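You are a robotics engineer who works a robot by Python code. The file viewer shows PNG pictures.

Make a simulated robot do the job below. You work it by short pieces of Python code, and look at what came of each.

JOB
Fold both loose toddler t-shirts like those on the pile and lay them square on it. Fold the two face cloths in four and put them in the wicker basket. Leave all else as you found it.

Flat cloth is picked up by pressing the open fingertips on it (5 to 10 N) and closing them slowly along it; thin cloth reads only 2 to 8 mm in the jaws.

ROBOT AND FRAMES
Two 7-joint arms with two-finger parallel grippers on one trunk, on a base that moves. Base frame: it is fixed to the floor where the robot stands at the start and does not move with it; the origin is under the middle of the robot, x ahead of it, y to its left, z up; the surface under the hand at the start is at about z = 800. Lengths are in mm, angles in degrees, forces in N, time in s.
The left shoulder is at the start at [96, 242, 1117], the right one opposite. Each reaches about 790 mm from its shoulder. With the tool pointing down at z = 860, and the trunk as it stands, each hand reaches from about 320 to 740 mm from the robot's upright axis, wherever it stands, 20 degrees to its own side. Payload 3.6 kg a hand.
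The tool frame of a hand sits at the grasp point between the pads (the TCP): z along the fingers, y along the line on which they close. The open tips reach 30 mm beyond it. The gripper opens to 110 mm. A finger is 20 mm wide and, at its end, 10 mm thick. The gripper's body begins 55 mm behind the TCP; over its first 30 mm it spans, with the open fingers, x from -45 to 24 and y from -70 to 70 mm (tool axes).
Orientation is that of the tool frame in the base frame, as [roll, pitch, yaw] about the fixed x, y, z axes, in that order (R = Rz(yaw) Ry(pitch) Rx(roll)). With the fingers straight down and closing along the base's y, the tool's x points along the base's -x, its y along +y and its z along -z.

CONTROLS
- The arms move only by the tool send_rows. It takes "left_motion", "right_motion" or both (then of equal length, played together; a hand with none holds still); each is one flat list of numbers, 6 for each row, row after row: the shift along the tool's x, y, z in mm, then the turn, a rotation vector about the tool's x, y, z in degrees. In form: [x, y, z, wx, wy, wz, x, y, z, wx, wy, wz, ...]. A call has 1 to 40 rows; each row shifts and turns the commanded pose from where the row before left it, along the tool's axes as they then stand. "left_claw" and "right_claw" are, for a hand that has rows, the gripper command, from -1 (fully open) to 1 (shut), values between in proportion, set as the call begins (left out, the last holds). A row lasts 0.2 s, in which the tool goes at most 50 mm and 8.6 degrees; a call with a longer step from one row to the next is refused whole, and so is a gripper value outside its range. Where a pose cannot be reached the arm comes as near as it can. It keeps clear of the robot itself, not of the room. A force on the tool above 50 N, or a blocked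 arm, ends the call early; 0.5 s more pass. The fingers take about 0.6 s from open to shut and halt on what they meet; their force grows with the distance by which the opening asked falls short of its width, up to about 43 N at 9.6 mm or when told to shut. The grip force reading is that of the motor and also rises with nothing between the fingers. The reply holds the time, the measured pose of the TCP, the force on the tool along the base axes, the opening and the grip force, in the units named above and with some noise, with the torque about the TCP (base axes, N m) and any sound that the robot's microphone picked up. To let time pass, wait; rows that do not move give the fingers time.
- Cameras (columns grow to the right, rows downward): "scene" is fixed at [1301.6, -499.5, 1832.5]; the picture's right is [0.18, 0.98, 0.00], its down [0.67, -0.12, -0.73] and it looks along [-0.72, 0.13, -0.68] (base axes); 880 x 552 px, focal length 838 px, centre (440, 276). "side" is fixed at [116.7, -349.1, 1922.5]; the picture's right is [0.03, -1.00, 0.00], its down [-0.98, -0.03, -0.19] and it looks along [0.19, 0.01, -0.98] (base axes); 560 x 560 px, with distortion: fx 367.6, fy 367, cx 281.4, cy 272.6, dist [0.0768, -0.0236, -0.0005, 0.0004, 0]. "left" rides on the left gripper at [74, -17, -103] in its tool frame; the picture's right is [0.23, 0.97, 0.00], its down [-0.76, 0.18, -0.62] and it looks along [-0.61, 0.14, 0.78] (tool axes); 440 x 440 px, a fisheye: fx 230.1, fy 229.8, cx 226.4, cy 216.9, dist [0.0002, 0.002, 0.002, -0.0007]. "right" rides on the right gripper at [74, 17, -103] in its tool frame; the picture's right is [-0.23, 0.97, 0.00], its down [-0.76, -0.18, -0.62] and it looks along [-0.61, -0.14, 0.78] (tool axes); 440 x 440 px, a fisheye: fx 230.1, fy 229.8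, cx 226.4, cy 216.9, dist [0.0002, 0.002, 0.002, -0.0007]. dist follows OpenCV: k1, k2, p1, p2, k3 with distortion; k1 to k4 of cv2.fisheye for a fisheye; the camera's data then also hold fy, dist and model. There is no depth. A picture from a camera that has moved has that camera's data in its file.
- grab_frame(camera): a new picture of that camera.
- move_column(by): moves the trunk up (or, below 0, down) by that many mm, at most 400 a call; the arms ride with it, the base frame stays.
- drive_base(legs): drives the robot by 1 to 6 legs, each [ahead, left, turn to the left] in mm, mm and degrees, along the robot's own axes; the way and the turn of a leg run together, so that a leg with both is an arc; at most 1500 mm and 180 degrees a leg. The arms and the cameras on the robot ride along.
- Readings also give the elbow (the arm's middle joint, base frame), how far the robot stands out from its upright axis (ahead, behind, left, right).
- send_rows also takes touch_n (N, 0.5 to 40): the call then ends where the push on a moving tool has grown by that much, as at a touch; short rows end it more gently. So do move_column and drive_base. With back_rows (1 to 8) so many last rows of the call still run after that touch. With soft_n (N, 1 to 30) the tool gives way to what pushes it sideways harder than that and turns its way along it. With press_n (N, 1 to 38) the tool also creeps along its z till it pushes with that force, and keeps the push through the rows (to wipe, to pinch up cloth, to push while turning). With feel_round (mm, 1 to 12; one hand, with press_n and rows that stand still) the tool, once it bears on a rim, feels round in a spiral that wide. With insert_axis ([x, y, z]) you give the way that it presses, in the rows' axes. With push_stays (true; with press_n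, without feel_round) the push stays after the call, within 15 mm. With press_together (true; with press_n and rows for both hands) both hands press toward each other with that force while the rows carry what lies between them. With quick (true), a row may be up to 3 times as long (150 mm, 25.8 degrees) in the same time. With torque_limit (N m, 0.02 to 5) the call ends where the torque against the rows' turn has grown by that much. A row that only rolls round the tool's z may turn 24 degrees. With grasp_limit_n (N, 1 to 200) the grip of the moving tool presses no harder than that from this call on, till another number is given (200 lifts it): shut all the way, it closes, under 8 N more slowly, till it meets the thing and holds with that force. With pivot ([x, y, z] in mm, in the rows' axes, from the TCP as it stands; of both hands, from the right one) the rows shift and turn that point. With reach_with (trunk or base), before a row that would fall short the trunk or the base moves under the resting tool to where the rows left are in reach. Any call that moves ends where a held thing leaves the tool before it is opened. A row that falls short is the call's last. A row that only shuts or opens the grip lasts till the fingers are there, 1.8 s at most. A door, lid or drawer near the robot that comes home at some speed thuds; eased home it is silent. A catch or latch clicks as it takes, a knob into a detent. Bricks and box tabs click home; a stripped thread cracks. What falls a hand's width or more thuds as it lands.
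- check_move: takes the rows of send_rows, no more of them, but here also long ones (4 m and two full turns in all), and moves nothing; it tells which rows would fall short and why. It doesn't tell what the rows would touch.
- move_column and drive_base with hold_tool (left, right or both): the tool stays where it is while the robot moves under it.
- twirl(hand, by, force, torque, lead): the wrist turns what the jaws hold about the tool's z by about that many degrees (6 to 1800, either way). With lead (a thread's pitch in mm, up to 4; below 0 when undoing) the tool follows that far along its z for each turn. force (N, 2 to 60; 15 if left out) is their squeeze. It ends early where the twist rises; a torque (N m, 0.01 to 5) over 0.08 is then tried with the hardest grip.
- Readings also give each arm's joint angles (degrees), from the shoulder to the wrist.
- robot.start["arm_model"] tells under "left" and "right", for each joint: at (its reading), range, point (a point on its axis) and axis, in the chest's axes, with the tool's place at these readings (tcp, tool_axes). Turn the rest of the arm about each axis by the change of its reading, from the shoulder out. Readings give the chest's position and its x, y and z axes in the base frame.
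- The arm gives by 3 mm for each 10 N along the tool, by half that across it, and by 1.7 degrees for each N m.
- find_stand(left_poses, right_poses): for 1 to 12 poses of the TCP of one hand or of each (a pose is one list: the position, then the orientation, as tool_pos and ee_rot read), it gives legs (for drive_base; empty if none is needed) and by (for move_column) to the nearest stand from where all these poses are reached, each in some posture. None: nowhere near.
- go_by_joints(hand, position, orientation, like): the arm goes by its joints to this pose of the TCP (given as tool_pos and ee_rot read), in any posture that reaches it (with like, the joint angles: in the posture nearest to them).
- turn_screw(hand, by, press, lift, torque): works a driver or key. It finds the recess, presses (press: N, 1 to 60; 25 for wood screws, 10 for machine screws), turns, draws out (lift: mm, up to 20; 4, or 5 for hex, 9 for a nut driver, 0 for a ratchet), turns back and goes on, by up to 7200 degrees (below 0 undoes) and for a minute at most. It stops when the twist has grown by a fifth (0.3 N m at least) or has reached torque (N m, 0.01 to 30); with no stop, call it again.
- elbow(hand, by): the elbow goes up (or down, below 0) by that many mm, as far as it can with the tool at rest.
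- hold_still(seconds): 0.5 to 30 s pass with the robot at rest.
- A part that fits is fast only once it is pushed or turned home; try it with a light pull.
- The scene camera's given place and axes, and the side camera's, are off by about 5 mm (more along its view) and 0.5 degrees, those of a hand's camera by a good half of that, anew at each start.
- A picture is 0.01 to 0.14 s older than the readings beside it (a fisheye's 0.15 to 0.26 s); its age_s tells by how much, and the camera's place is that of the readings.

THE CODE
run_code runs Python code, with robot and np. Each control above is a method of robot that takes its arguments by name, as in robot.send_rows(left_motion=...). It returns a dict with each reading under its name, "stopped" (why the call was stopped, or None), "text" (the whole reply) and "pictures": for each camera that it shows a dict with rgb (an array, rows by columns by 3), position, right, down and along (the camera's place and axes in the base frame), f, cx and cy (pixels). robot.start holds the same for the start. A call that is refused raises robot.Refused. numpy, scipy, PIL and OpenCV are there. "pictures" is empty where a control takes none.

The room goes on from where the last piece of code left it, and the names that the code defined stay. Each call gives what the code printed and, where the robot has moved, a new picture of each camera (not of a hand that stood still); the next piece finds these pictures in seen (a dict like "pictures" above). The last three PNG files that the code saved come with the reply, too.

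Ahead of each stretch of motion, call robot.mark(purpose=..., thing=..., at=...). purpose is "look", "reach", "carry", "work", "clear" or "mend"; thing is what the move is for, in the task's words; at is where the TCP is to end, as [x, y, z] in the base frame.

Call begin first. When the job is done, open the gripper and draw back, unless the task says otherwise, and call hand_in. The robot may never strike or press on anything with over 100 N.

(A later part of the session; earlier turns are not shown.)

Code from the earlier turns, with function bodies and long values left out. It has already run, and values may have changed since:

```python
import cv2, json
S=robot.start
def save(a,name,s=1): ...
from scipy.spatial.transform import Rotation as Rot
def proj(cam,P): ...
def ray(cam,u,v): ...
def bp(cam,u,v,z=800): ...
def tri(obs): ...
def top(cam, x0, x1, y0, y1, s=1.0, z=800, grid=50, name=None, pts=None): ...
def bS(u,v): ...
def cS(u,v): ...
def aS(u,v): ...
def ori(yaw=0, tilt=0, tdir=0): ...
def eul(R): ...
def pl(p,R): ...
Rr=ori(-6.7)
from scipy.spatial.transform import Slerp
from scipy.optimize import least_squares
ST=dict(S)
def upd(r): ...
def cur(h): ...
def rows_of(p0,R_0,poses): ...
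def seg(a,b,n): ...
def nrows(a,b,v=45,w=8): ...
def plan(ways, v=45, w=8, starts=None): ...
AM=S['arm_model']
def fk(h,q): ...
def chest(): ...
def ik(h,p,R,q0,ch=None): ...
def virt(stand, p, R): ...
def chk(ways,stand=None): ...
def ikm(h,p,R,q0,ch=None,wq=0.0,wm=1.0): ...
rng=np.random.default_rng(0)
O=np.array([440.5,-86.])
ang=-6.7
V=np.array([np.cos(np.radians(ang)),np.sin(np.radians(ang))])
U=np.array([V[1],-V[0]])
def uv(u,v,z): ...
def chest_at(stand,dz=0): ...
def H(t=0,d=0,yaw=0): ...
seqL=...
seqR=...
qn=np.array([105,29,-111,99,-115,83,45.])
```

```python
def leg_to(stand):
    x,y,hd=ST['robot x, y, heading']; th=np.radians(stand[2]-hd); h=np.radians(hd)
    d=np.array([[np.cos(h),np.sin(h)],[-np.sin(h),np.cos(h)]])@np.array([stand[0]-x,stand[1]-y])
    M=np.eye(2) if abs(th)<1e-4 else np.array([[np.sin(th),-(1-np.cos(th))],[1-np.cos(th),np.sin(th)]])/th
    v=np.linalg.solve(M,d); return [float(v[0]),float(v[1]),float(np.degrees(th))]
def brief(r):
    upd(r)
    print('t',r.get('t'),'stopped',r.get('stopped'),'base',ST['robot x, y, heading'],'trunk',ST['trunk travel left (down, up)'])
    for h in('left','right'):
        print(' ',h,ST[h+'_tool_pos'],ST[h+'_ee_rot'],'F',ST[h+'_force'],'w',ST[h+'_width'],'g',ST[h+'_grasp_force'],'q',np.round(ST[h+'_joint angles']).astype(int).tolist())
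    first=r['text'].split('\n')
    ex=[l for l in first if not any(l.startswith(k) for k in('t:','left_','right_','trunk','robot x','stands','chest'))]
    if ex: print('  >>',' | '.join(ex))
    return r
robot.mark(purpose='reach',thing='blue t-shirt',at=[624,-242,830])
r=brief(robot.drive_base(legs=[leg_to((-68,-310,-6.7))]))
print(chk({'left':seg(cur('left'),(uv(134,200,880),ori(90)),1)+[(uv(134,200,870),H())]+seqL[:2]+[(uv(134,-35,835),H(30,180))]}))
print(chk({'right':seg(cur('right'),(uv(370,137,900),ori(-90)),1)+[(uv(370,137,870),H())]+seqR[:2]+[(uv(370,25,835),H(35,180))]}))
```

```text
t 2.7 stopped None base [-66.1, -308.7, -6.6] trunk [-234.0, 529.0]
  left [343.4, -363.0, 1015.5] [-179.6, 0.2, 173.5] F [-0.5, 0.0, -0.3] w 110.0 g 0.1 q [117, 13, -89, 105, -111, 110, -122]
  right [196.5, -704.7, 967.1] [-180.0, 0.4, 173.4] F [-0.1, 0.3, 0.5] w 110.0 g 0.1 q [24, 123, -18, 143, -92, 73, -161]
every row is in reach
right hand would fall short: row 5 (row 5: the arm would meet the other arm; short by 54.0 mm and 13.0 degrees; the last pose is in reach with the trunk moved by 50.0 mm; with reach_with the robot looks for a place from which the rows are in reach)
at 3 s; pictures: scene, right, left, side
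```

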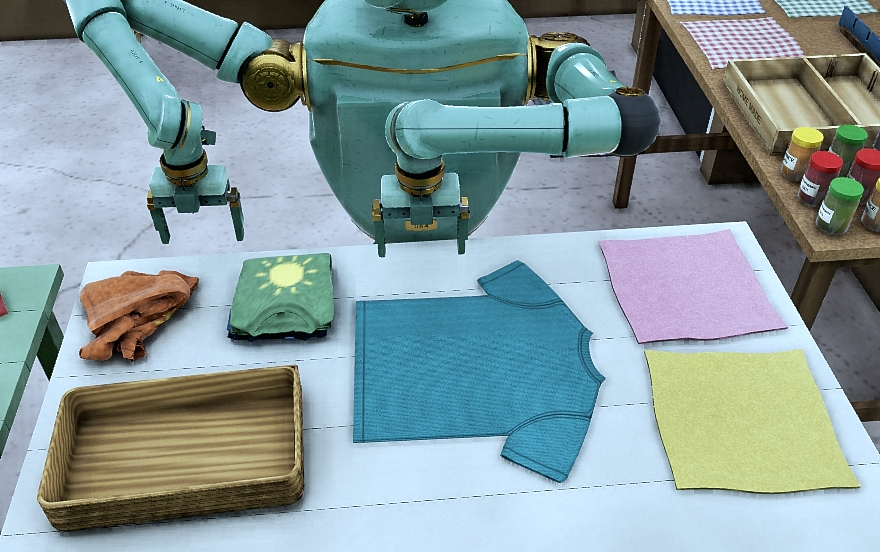

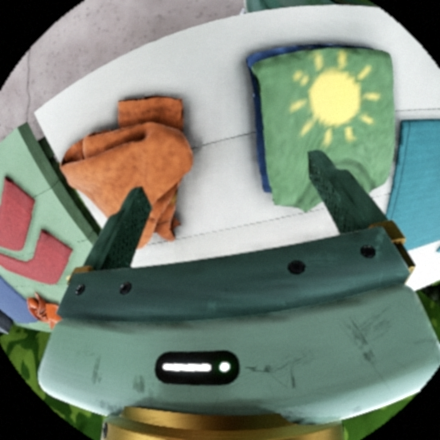

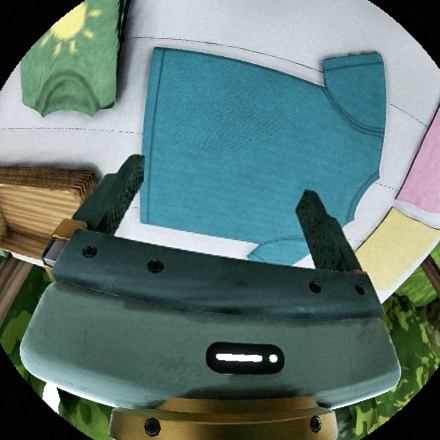

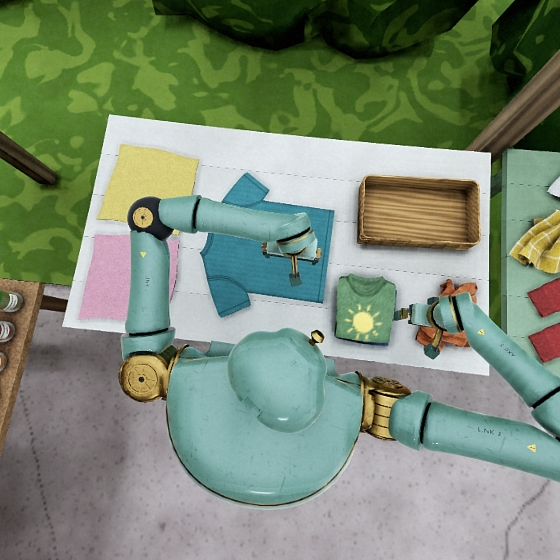

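```python
P1=dict(seen)
top(P1['left'],100,700,-700,0,1.6,z=803,name='a.png')
top(P1['scene'],100,700,-700,0,1.6,z=803,name='b.png')
a=top(P1['right'],50,400,-1000,-450,1.6,z=832); b=top(P1['side'],50,400,-1000,-450,1.6,z=832)
save(np.vstack([a,b]),'c.png')
```

```text
at 3 s; pictures: a.png, b.png, c.png
```

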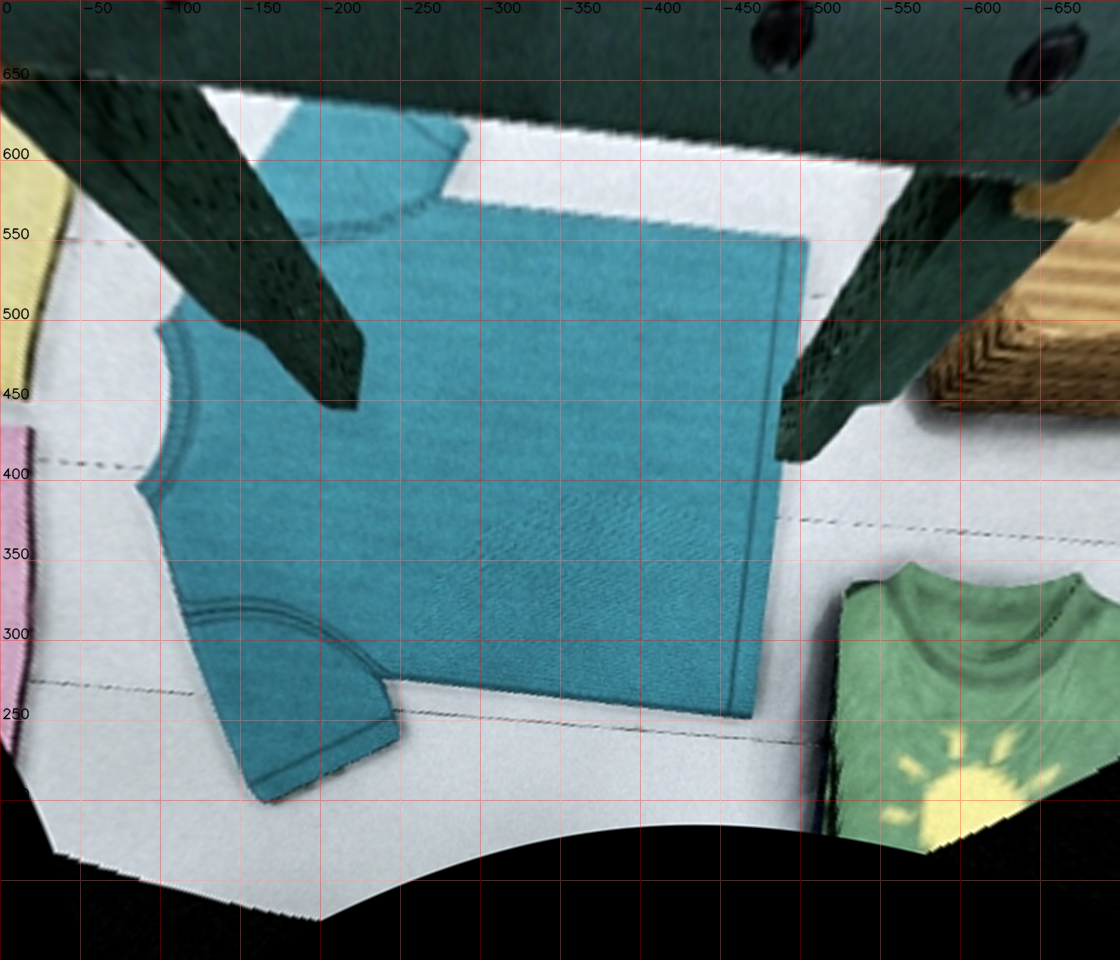

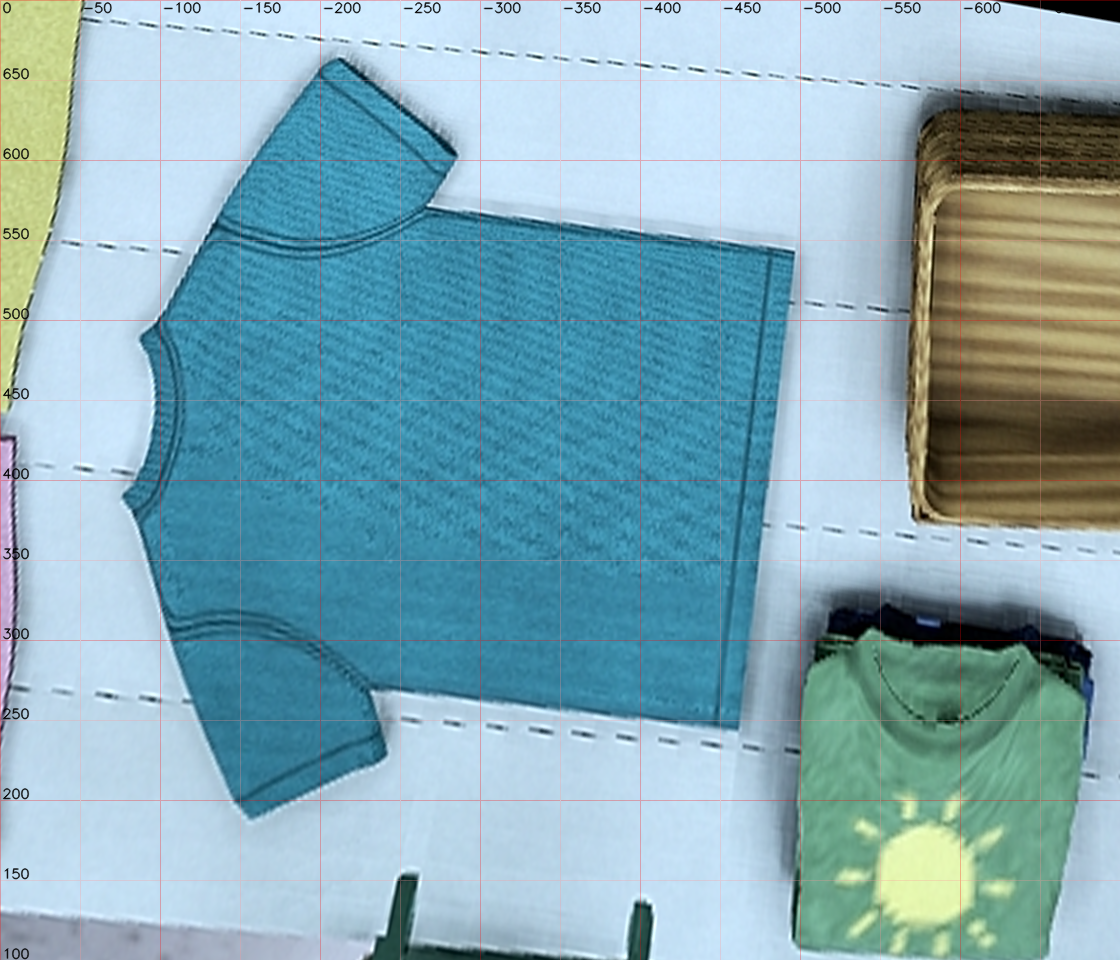

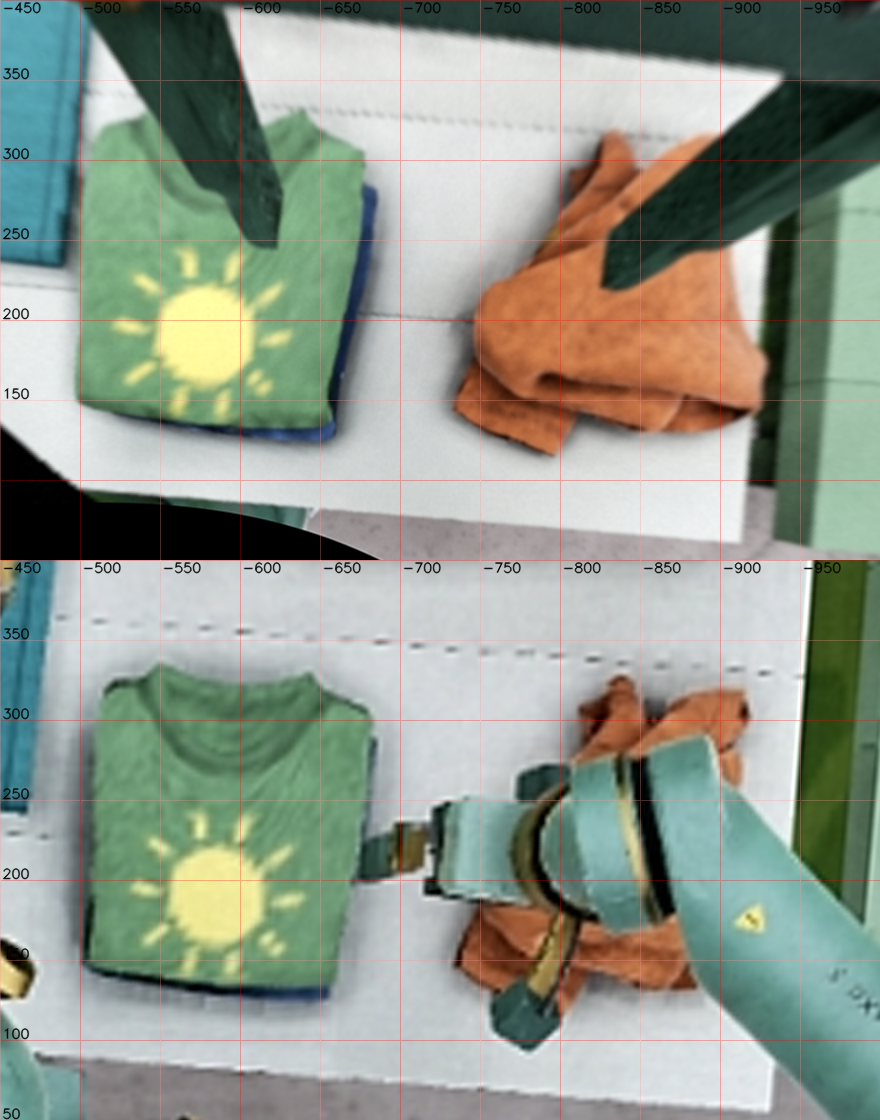

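```python
OFF={'scene':np.array([5,-8,0.]),'side':np.array([2,0,0.])}
def cam(n,src=None):
    c=dict(src[n]) if src else dict(robot.grab_frame(camera=n)['pictures'][n])
    c['position']=np.array(c['position'])+OFF.get(n,0); return c
O=np.array([444.5,-90.5])
def claw(w): return float(np.clip(1-2*w/110,-1,1))
gL=uv(130,192,845); gR=uv(367,136,845); print(gL,gR)
pL,RL=cur('left'); pR,RR=cur('right')
ways={'left':[(0.5*(pL+gL)+[0,0,15],ori(ang+95)),(gL+[0,0,25],ori(ang+172)),(gL,H())],
      'right':[(0.5*(pR+gR)+[-10,10,35],ori(ang-95)),(gR+[0,0,25],ori(ang-172)),(gR,H())]}
kw=plan(ways,w=8.4); print(len(kw['left_motion'])//6)
print(robot.check_move(**kw))
w2={'left':ways['left']+[(uv(130,192,830),H()),(uv(130,80,920),H(15,180)),(uv(130,-27,840),H(30,180))],'right':ways['right']+[(uv(367,136,830),H()),(uv(367,80,870),H(15,180)),(uv(367,28,835),H(30,180))]}
print(chk(w2))
```

```text
[ 620.02156889 -242.01296596  845.        ] [ 536.75304782 -470.86084863  845.        ]
23
{'stopped': None, 'text': 'every row is in reach', 'every row is in reach': '', 'pictures': {}}
every row is in reach
at 3 s; pictures: scene, side
```

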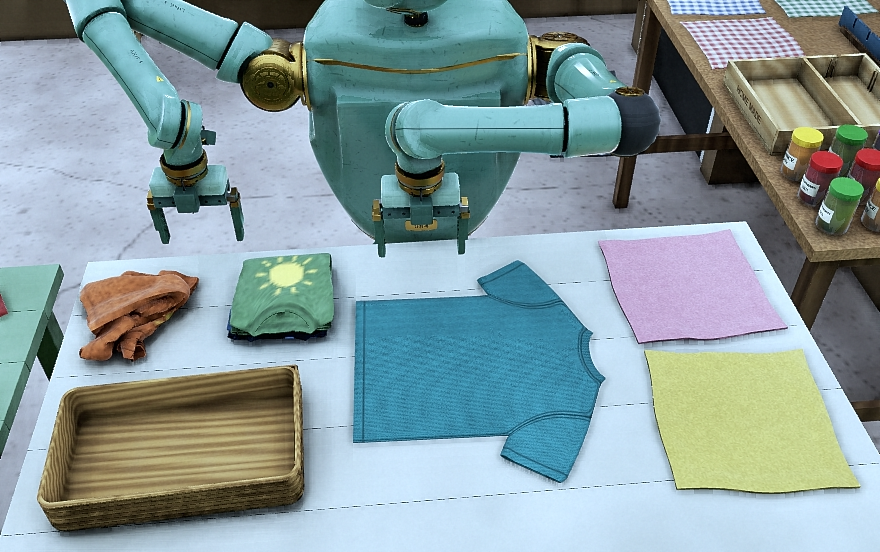

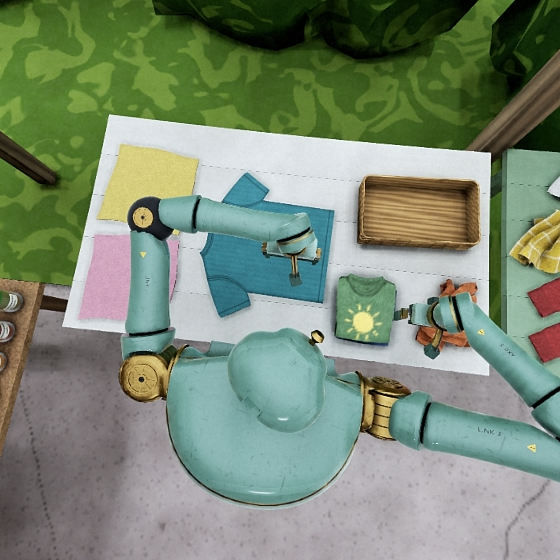

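```python
ways={'left':[(0.5*(pL+gL)+[0,0,15],ori(ang+95)),(gL+[0,0,25],ori(ang+172)),(gL,H())],
      'right':[(0.5*(pR+gR)+[-10,30,50],ori(ang-95)),(gR+[0,0,30],ori(ang-172)),(gR,H())]}
kw=plan(ways,w=8.4)
robot.mark(purpose='reach',thing='blue t-shirt, far sleeve and hem corner',at=gL.tolist())
r=brief(robot.send_rows(**kw,left_claw=claw(40),right_claw=claw(40)))
def tips(h,w=None):
    p,R=cur(h); w=ST[h+'_width'] if w is None else w
    return [p+R.apply([sx*10,sy*(w/2+d),30]) for sy in(-1,1) for sx in(-1,1) for d in(0,10)]
def handtop(h,z=802,rad=110,s=3,src=None):
    p,R=cur(h); t=p+R.apply([0,0,30]); c=cam(h,src)
    return top(c,t[0]-rad,t[0]+rad,t[1]-rad,t[1]+rad,s,z=z,pts=tips(h))
save(np.hstack([handtop('left')[:659,:659],handtop('right')[:659,:659]]),'a.png')
```

```text
t 10.5 stopped None base [-66.2, -308.7, -6.6] trunk [-234.0, 529.0]
  left [619.9, -241.8, 846.3] [180.0, 0.1, -6.8] F [0.0, -0.3, 0.0] w 40.0 g 0.0 q [92, 7, -83, 35, -132, 103, -5]
  right [537.2, -470.9, 844.7] [179.9, -0.1, -6.5] F [-0.4, 0.3, 0.3] w 39.7 g 0.1 q [87, 12, -77, 60, -144, 110, 10]
  >> left joints allow a turn about the tool's z of: [170.0, -180.0] | right joints allow a turn about the tool's z of: [170.0, -190.0]
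at 10 s; pictures: scene, right, left, side, a.png
```

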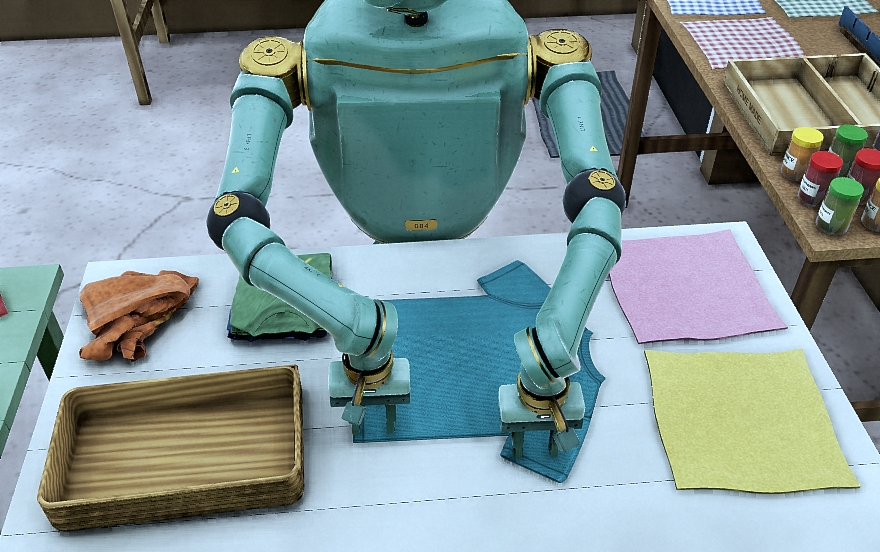

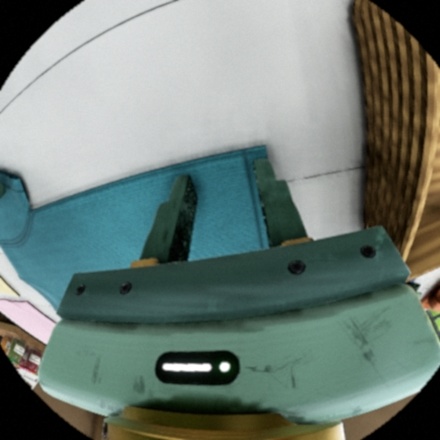

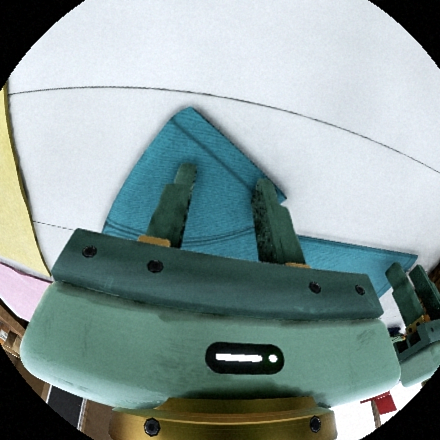

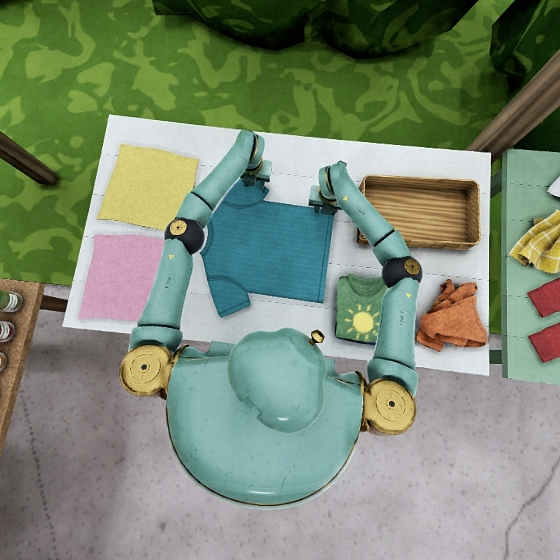

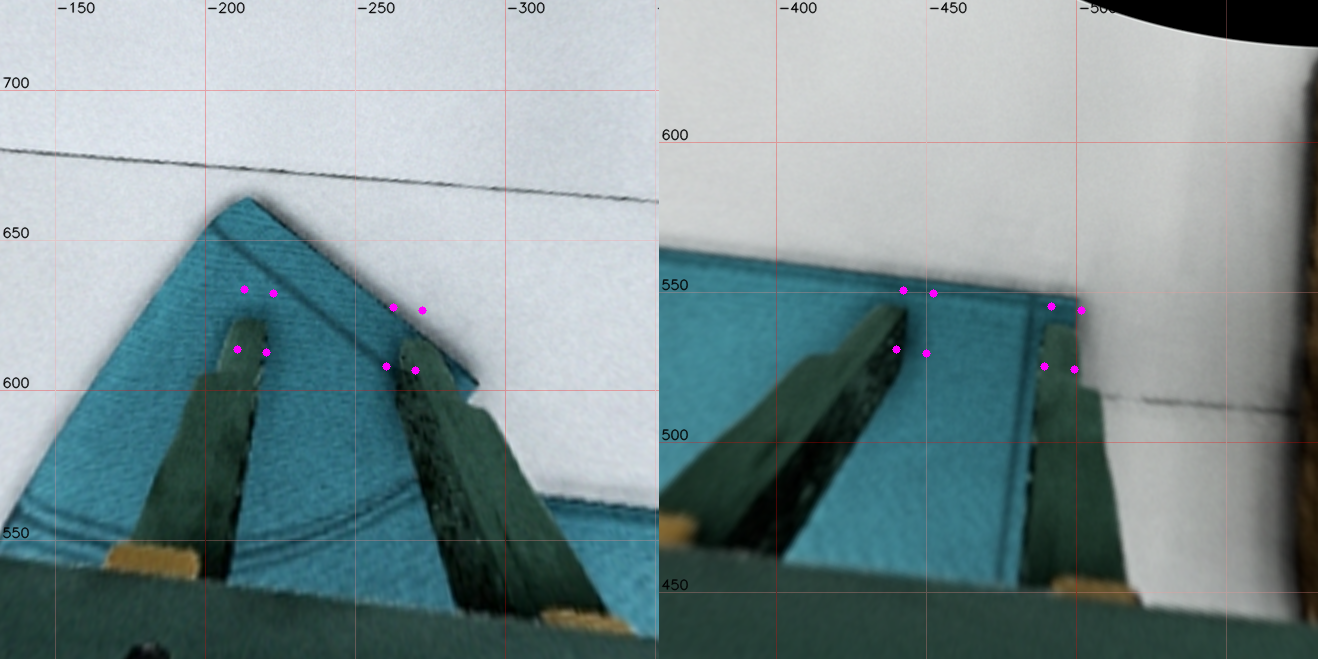

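```python
def still(hs,n): return {h+'_motion':[0.]*6*n for h in hs}
BOTH=('left','right')
robot.mark(purpose='reach',thing='blue t-shirt, far sleeve and hem corner',at=[620,-238,830])
kw=plan({'left':[(gL+[0,4,-7],H())],'right':[(gR+[-2,3,-7],H())]})
r=upd(robot.send_rows(**kw))
r=brief(robot.send_rows(**still(BOTH,3),press_n=7))
r=brief(robot.send_rows(**still(BOTH,6),press_n=7,left_claw=1,right_claw=1,grasp_limit_n=30))
```

```text
t 12.2 stopped None base [-66.2, -308.7, -6.6] trunk [-234.0, 529.0]
  left [619.5, -238.0, 835.2] [179.9, -0.2, -6.8] F [1.2, 0.2, 6.1] w 40.0 g 0.2 q [91, 7, -83, 34, -132, 101, -5]
  right [534.4, -467.9, 831.7] [-179.9, 0.2, -6.8] F [-1.1, -0.1, 5.0] w 39.7 g 0.1 q [85, 11, -77, 59, -144, 109, 11]
  >> left joints allow a turn about the tool's z of: [170.0, -180.0] | right joints allow a turn about the tool's z of: [170.0, -190.0]
t 14.6 stopped None base [-66.2, -308.7, -6.6] trunk [-234.0, 529.0]
  left [619.5, -238.8, 834.8] [179.7, -0.1, -6.6] F [-1.0, -0.4, 6.3] w 3.7 g 26.5 q [91, 7, -83, 34, -132, 101, -5]
  right [534.5, -467.7, 831.6] [-179.5, 0.3, -6.8] F [0.0, 1.9, 7.2] w 3.7 g 28.1 q [85, 11, -77, 59, -144, 109, 11]
  >> left joints allow a turn about the tool's z of: [170.0, -180.0] | right joints allow a turn about the tool's z of: [170.0, -190.0]
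at 15 s; pictures: scene, right, left, side
```

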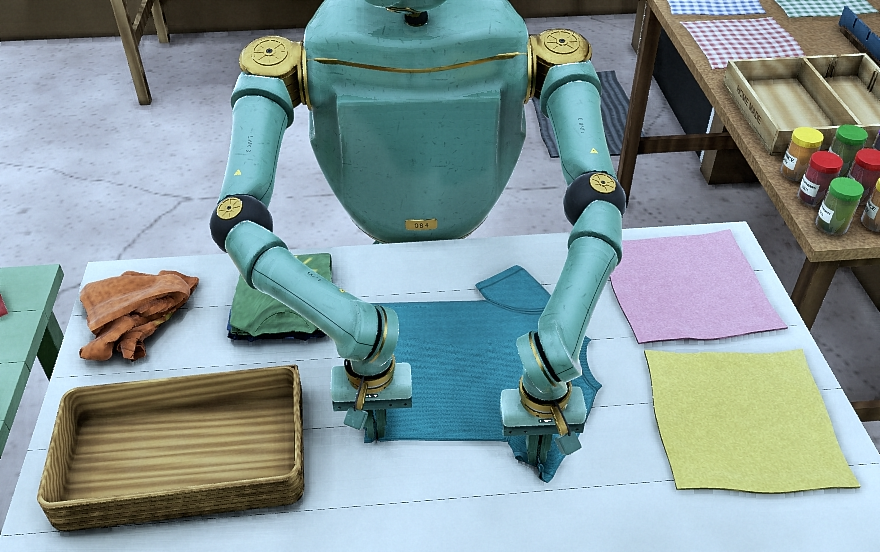

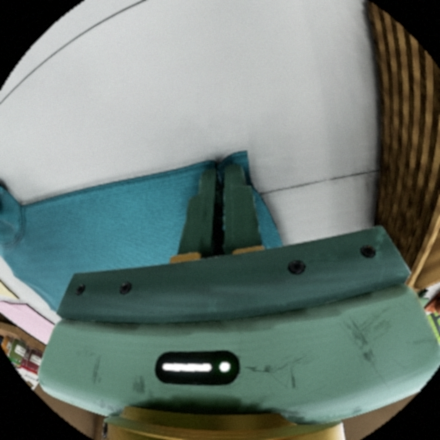

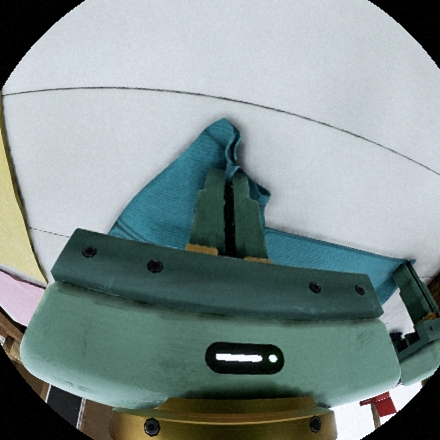

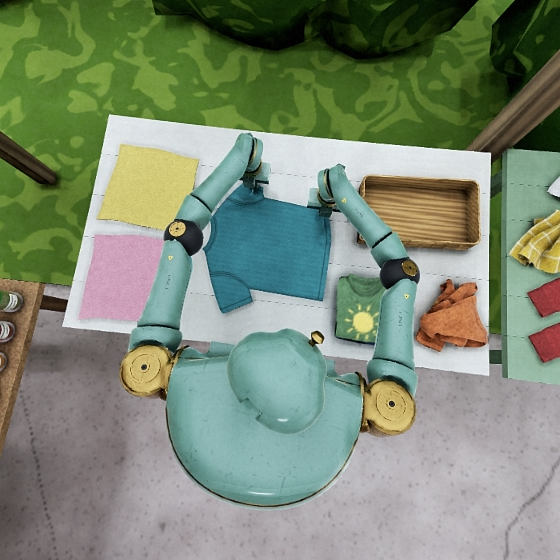

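```python
def tops(x0=130,x1=720,y0=-560,y1=0,s=1.25,z=803,name='a.png',pts=None):
    a=top(cam('scene'),x0,x1,y0,y1,s,z=z,pts=pts); b=top(cam('side'),x0,x1,y0,y1,s,z=z,pts=pts)
    save(np.hstack([a,b]),name)
tops()
```

```text
at 15 s; pictures: a.png
```

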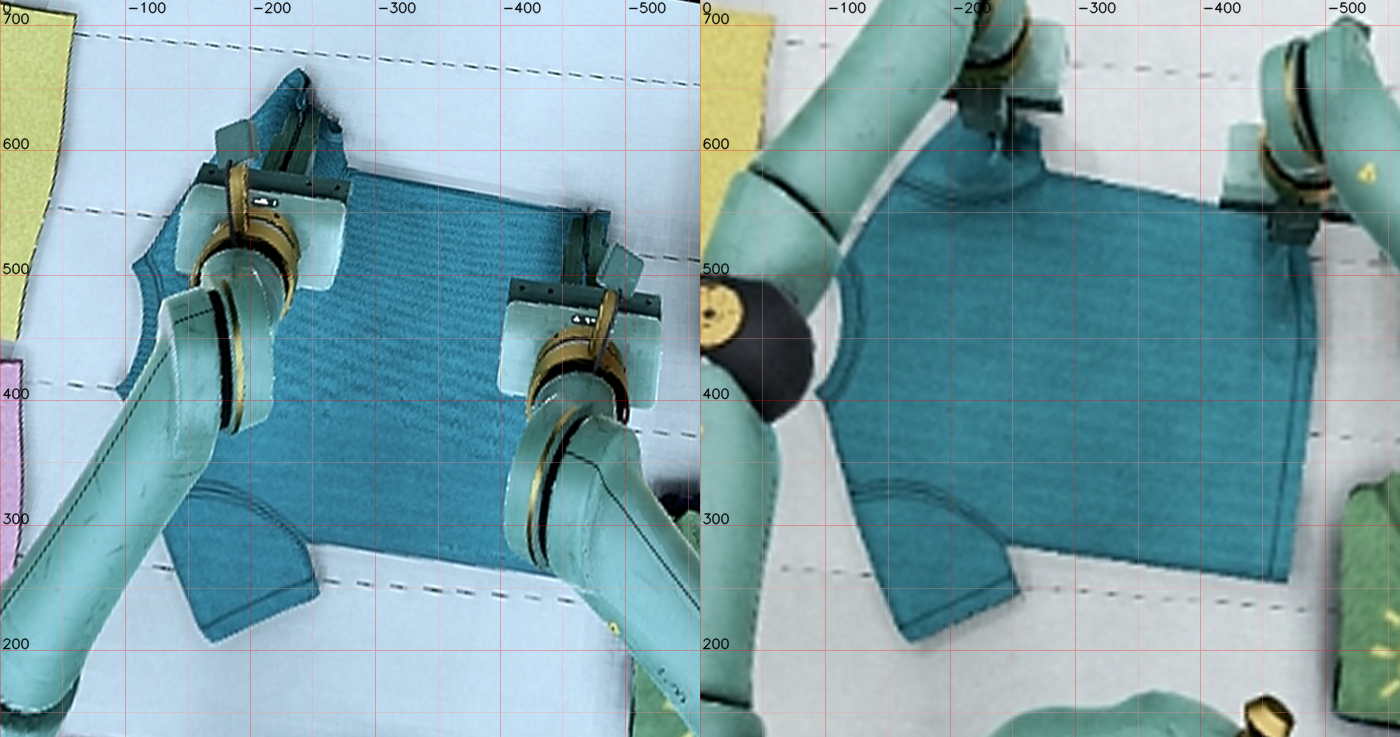

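```python
def setframe(o,a):
    global O,ang,V,U
    O=np.array(o,float); ang=a; V=np.array([np.cos(np.radians(ang)),np.sin(np.radians(ang))]); U=np.array([V[1],-V[0]])
def touv(p): d=np.array(p[:2])-O; return d@U,d@V
def tp(p,R): return (np.array(p,float)-R.apply([0,0,30]),R)
def tip(h): p,R=cur(h); return p+R.apply([0,0,30])
setframe([457,-99],-7.8)
def arc(p0,p1,hgt,Rf,n):
    out=[]
    for t in np.arange(1,n+1)/n:
        s=(1-np.cos(np.pi*t))/2; s=0.75*s+0.25*t
        p=p0+(p1-p0)*s; p=p+np.array([0,0,hgt*np.sin(np.pi*t)])
        out.append(tp(p,Rf(t)))
    return out
def send(ways,**k):
    kw={h+'_motion':rows_of(*cur(h),w) for h,w in ways.items()}
    return brief(robot.send_rows(**kw,**k))
def check(ways):
    return robot.check_move(**{h+'_motion':rows_of(*cur(h),w) for h,w in ways.items()})['text']
tL,tR=tip('left'),tip('right'); print(touv(tL),touv(tR))
eL=uv(touv(tL)[0],4,tL[2]+18); eR=uv(touv(tR)[0],52,tR[2]+16)
ways={'left':arc(tL,eL,72,lambda t:H(33*t,180),13),'right':arc(tR,eR,30,lambda t:H(38*t,180),13)}
c=check(ways);print(c)
if c.startswith('every'):
    robot.mark(purpose='work',thing='blue t-shirt, fold far side in',at=ways['left'][-1][0].tolist())
    send(ways); tops()
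```

```text
(np.float64(116.6087155153211), np.float64(180.02519836553475)) (np.float64(354.5117570267022), np.float64(126.65967121084545))
every row is in reach
t 17.6 stopped None base [-66.2, -308.7, -6.6] trunk [-234.0, 529.0]
  left [429.9, -212.7, 844.6] [-179.8, -33.1, -8.1] F [0.6, -3.0, 1.0] w 3.7 g 26.5 q [107, 39, -120, 128, -164, 84, 79]
  right [442.1, -454.1, 839.2] [179.7, -38.1, -7.7] F [0.1, 3.3, 3.7] w 3.7 g 28.0 q [107, 22, -121, 115, -164, 85, 87]
  >> left joints allow a turn about the tool's z of: [280.0, -90.0] | right joints allow a turn about the tool's z of: [80.0, -290.0]
at 18 s; pictures: scene, right, left, side, a.png
```

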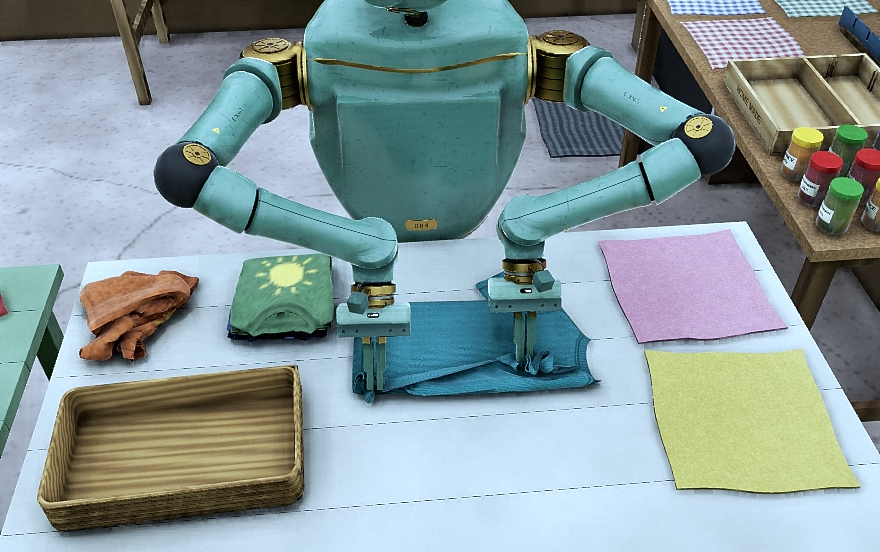

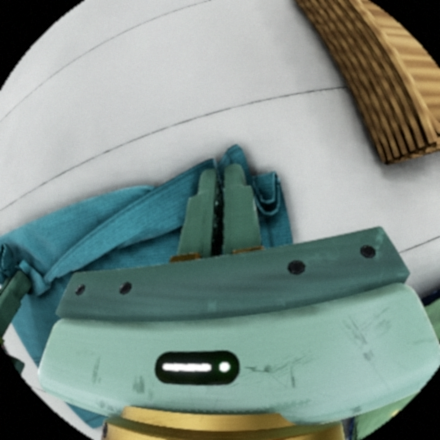

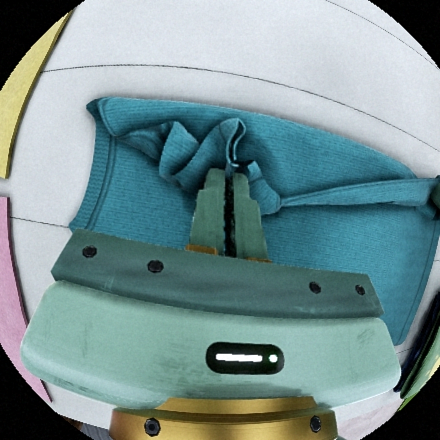

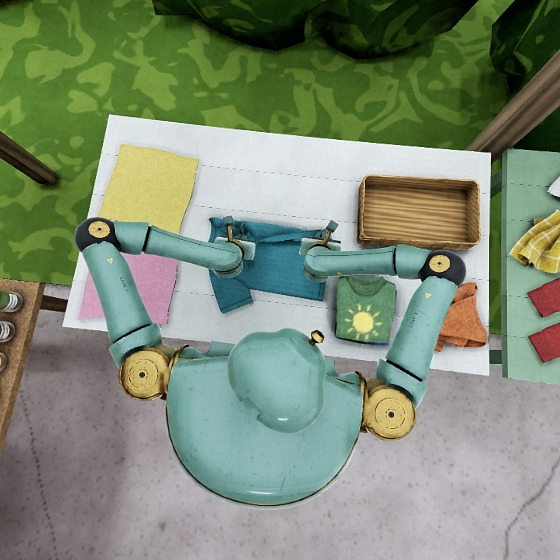

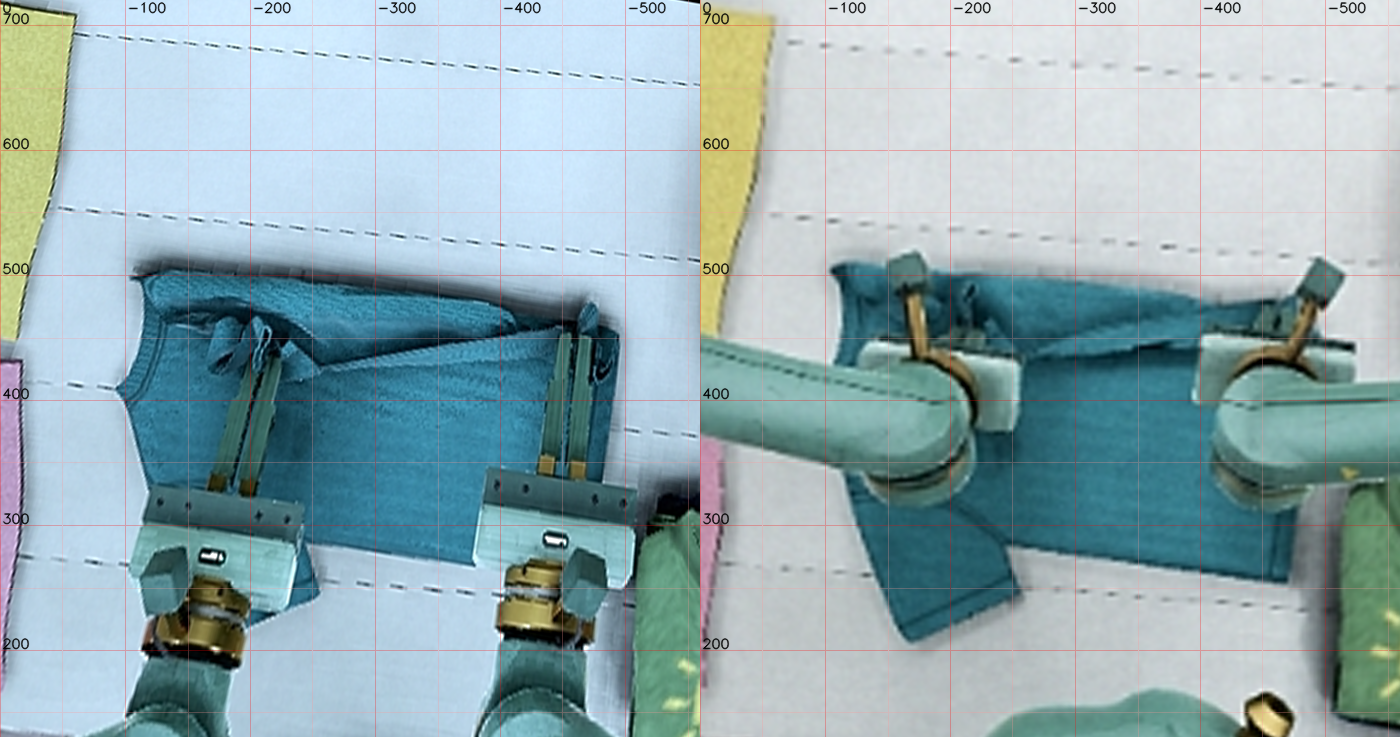

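```python
save(seen['scene']['rgb'][290:420,330:620],'a.png',4.6)
save(np.hstack([seen['left']['rgb'][70:270,60:440],]),'b.png',3.4)
save(np.hstack([seen['right']['rgb'][110:310,0:320],]),'c.png',3.4)
```

```text
at 18 s; pictures: a.png, b.png, c.png
```

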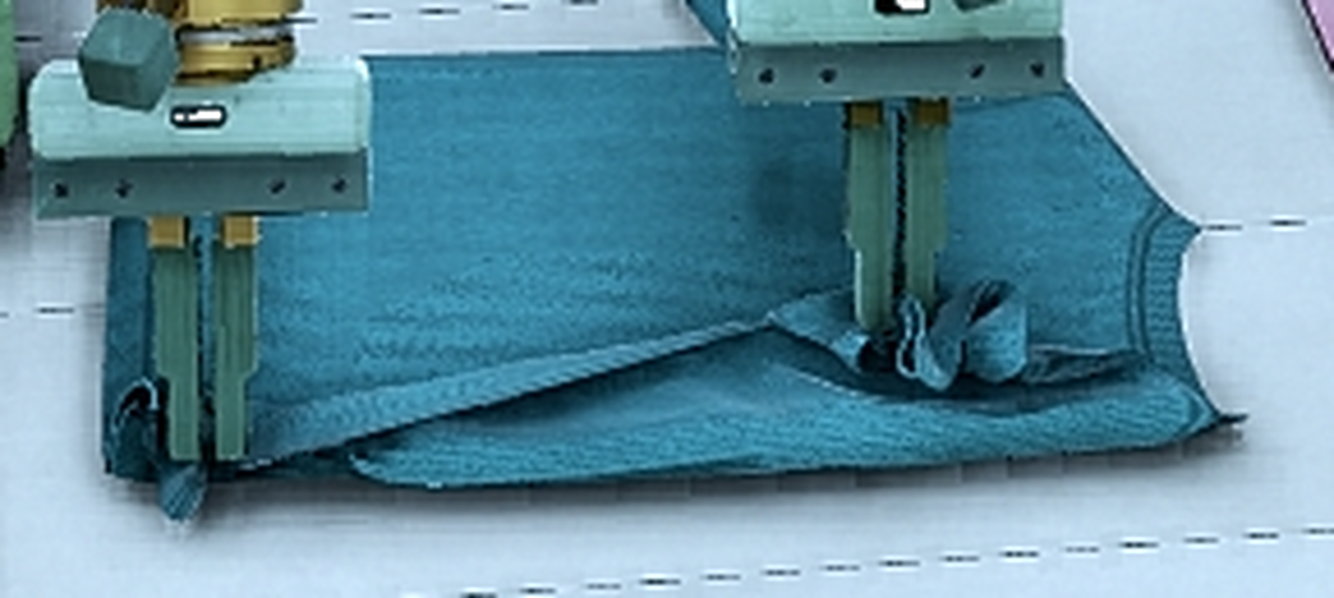

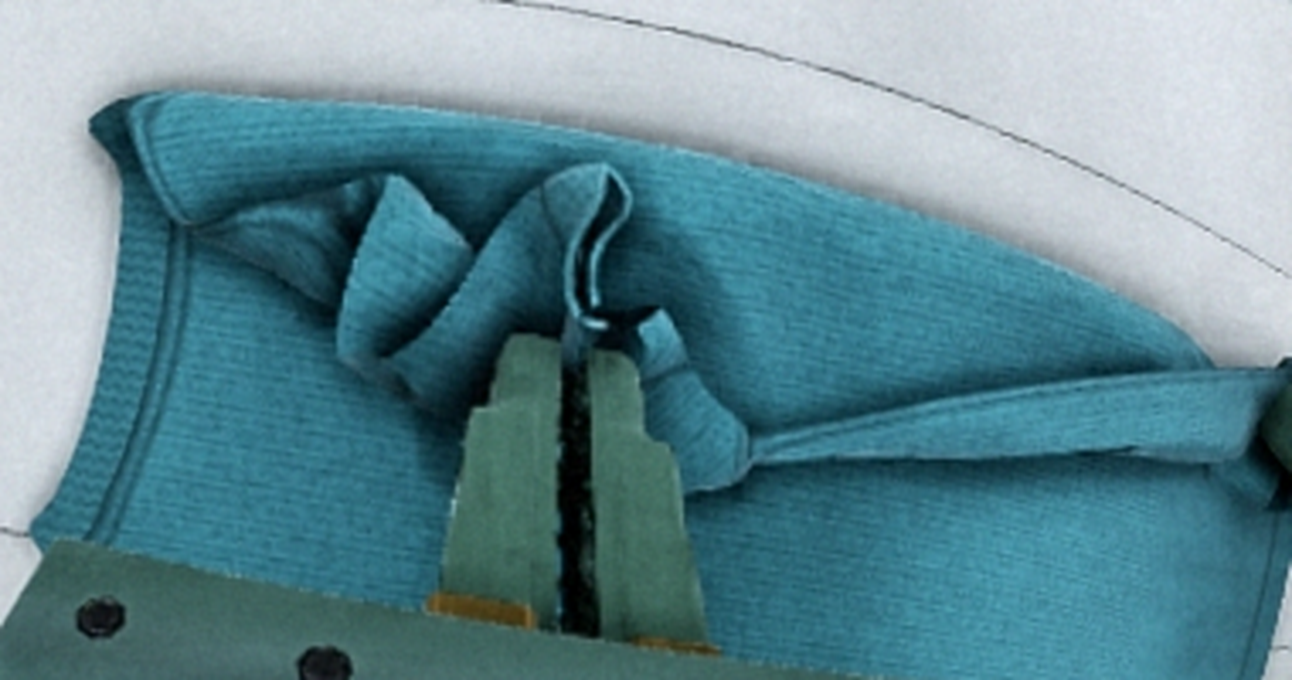

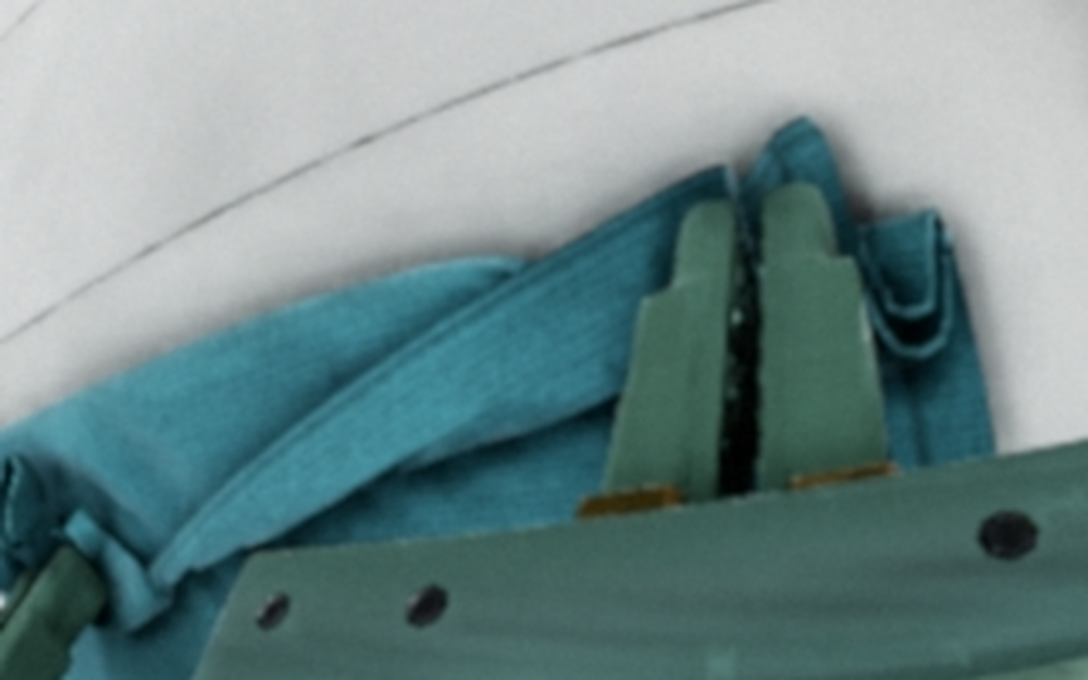

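```python
ZL,ZR=804,802
eL=uv(122,30,ZL+62); eR=uv(352,66,ZR+27)
ways={'left':seg(cur('left'),tp(eL,H(40,180)),4),'right':seg(cur('right'),tp(eR,H(42,180)),4)}
c=check(ways);print(c)
def look3(name='b.png'):
    a=cv2.resize(robot.grab_frame(camera='scene')['pictures']['scene']['rgb'][270:450,330:630],None,fx=4,fy=4,interpolation=cv2.INTER_CUBIC); save(a,name)
if c.startswith('every'):
    robot.mark(purpose='work',thing='blue t-shirt, fold far side in',at=ways['left'][-1][0].tolist())
    send(ways); tops(); look3()
```

```text
every row is in reach
t 19.5 stopped None base [-66.2, -308.7, -6.6] trunk [-234.0, 529.0]
  left [450.5, -220.7, 888.0] [-179.8, -39.8, -7.8] F [0.3, -0.9, -0.2] w 3.7 g 26.2 q [117, 36, -124, 129, -164, 83, 85]
  right [454.5, -454.7, 850.3] [179.9, -42.1, -7.7] F [0.0, 2.1, 1.1] w 3.7 g 27.8 q [113, 19, -126, 115, -164, 82, 94]
  >> left joints allow a turn about the tool's z of: [280.0, -90.0] | right joints allow a turn about the tool's z of: [80.0, -290.0]
at 20 s; pictures: scene, right, left, side, a.png, b.png
```

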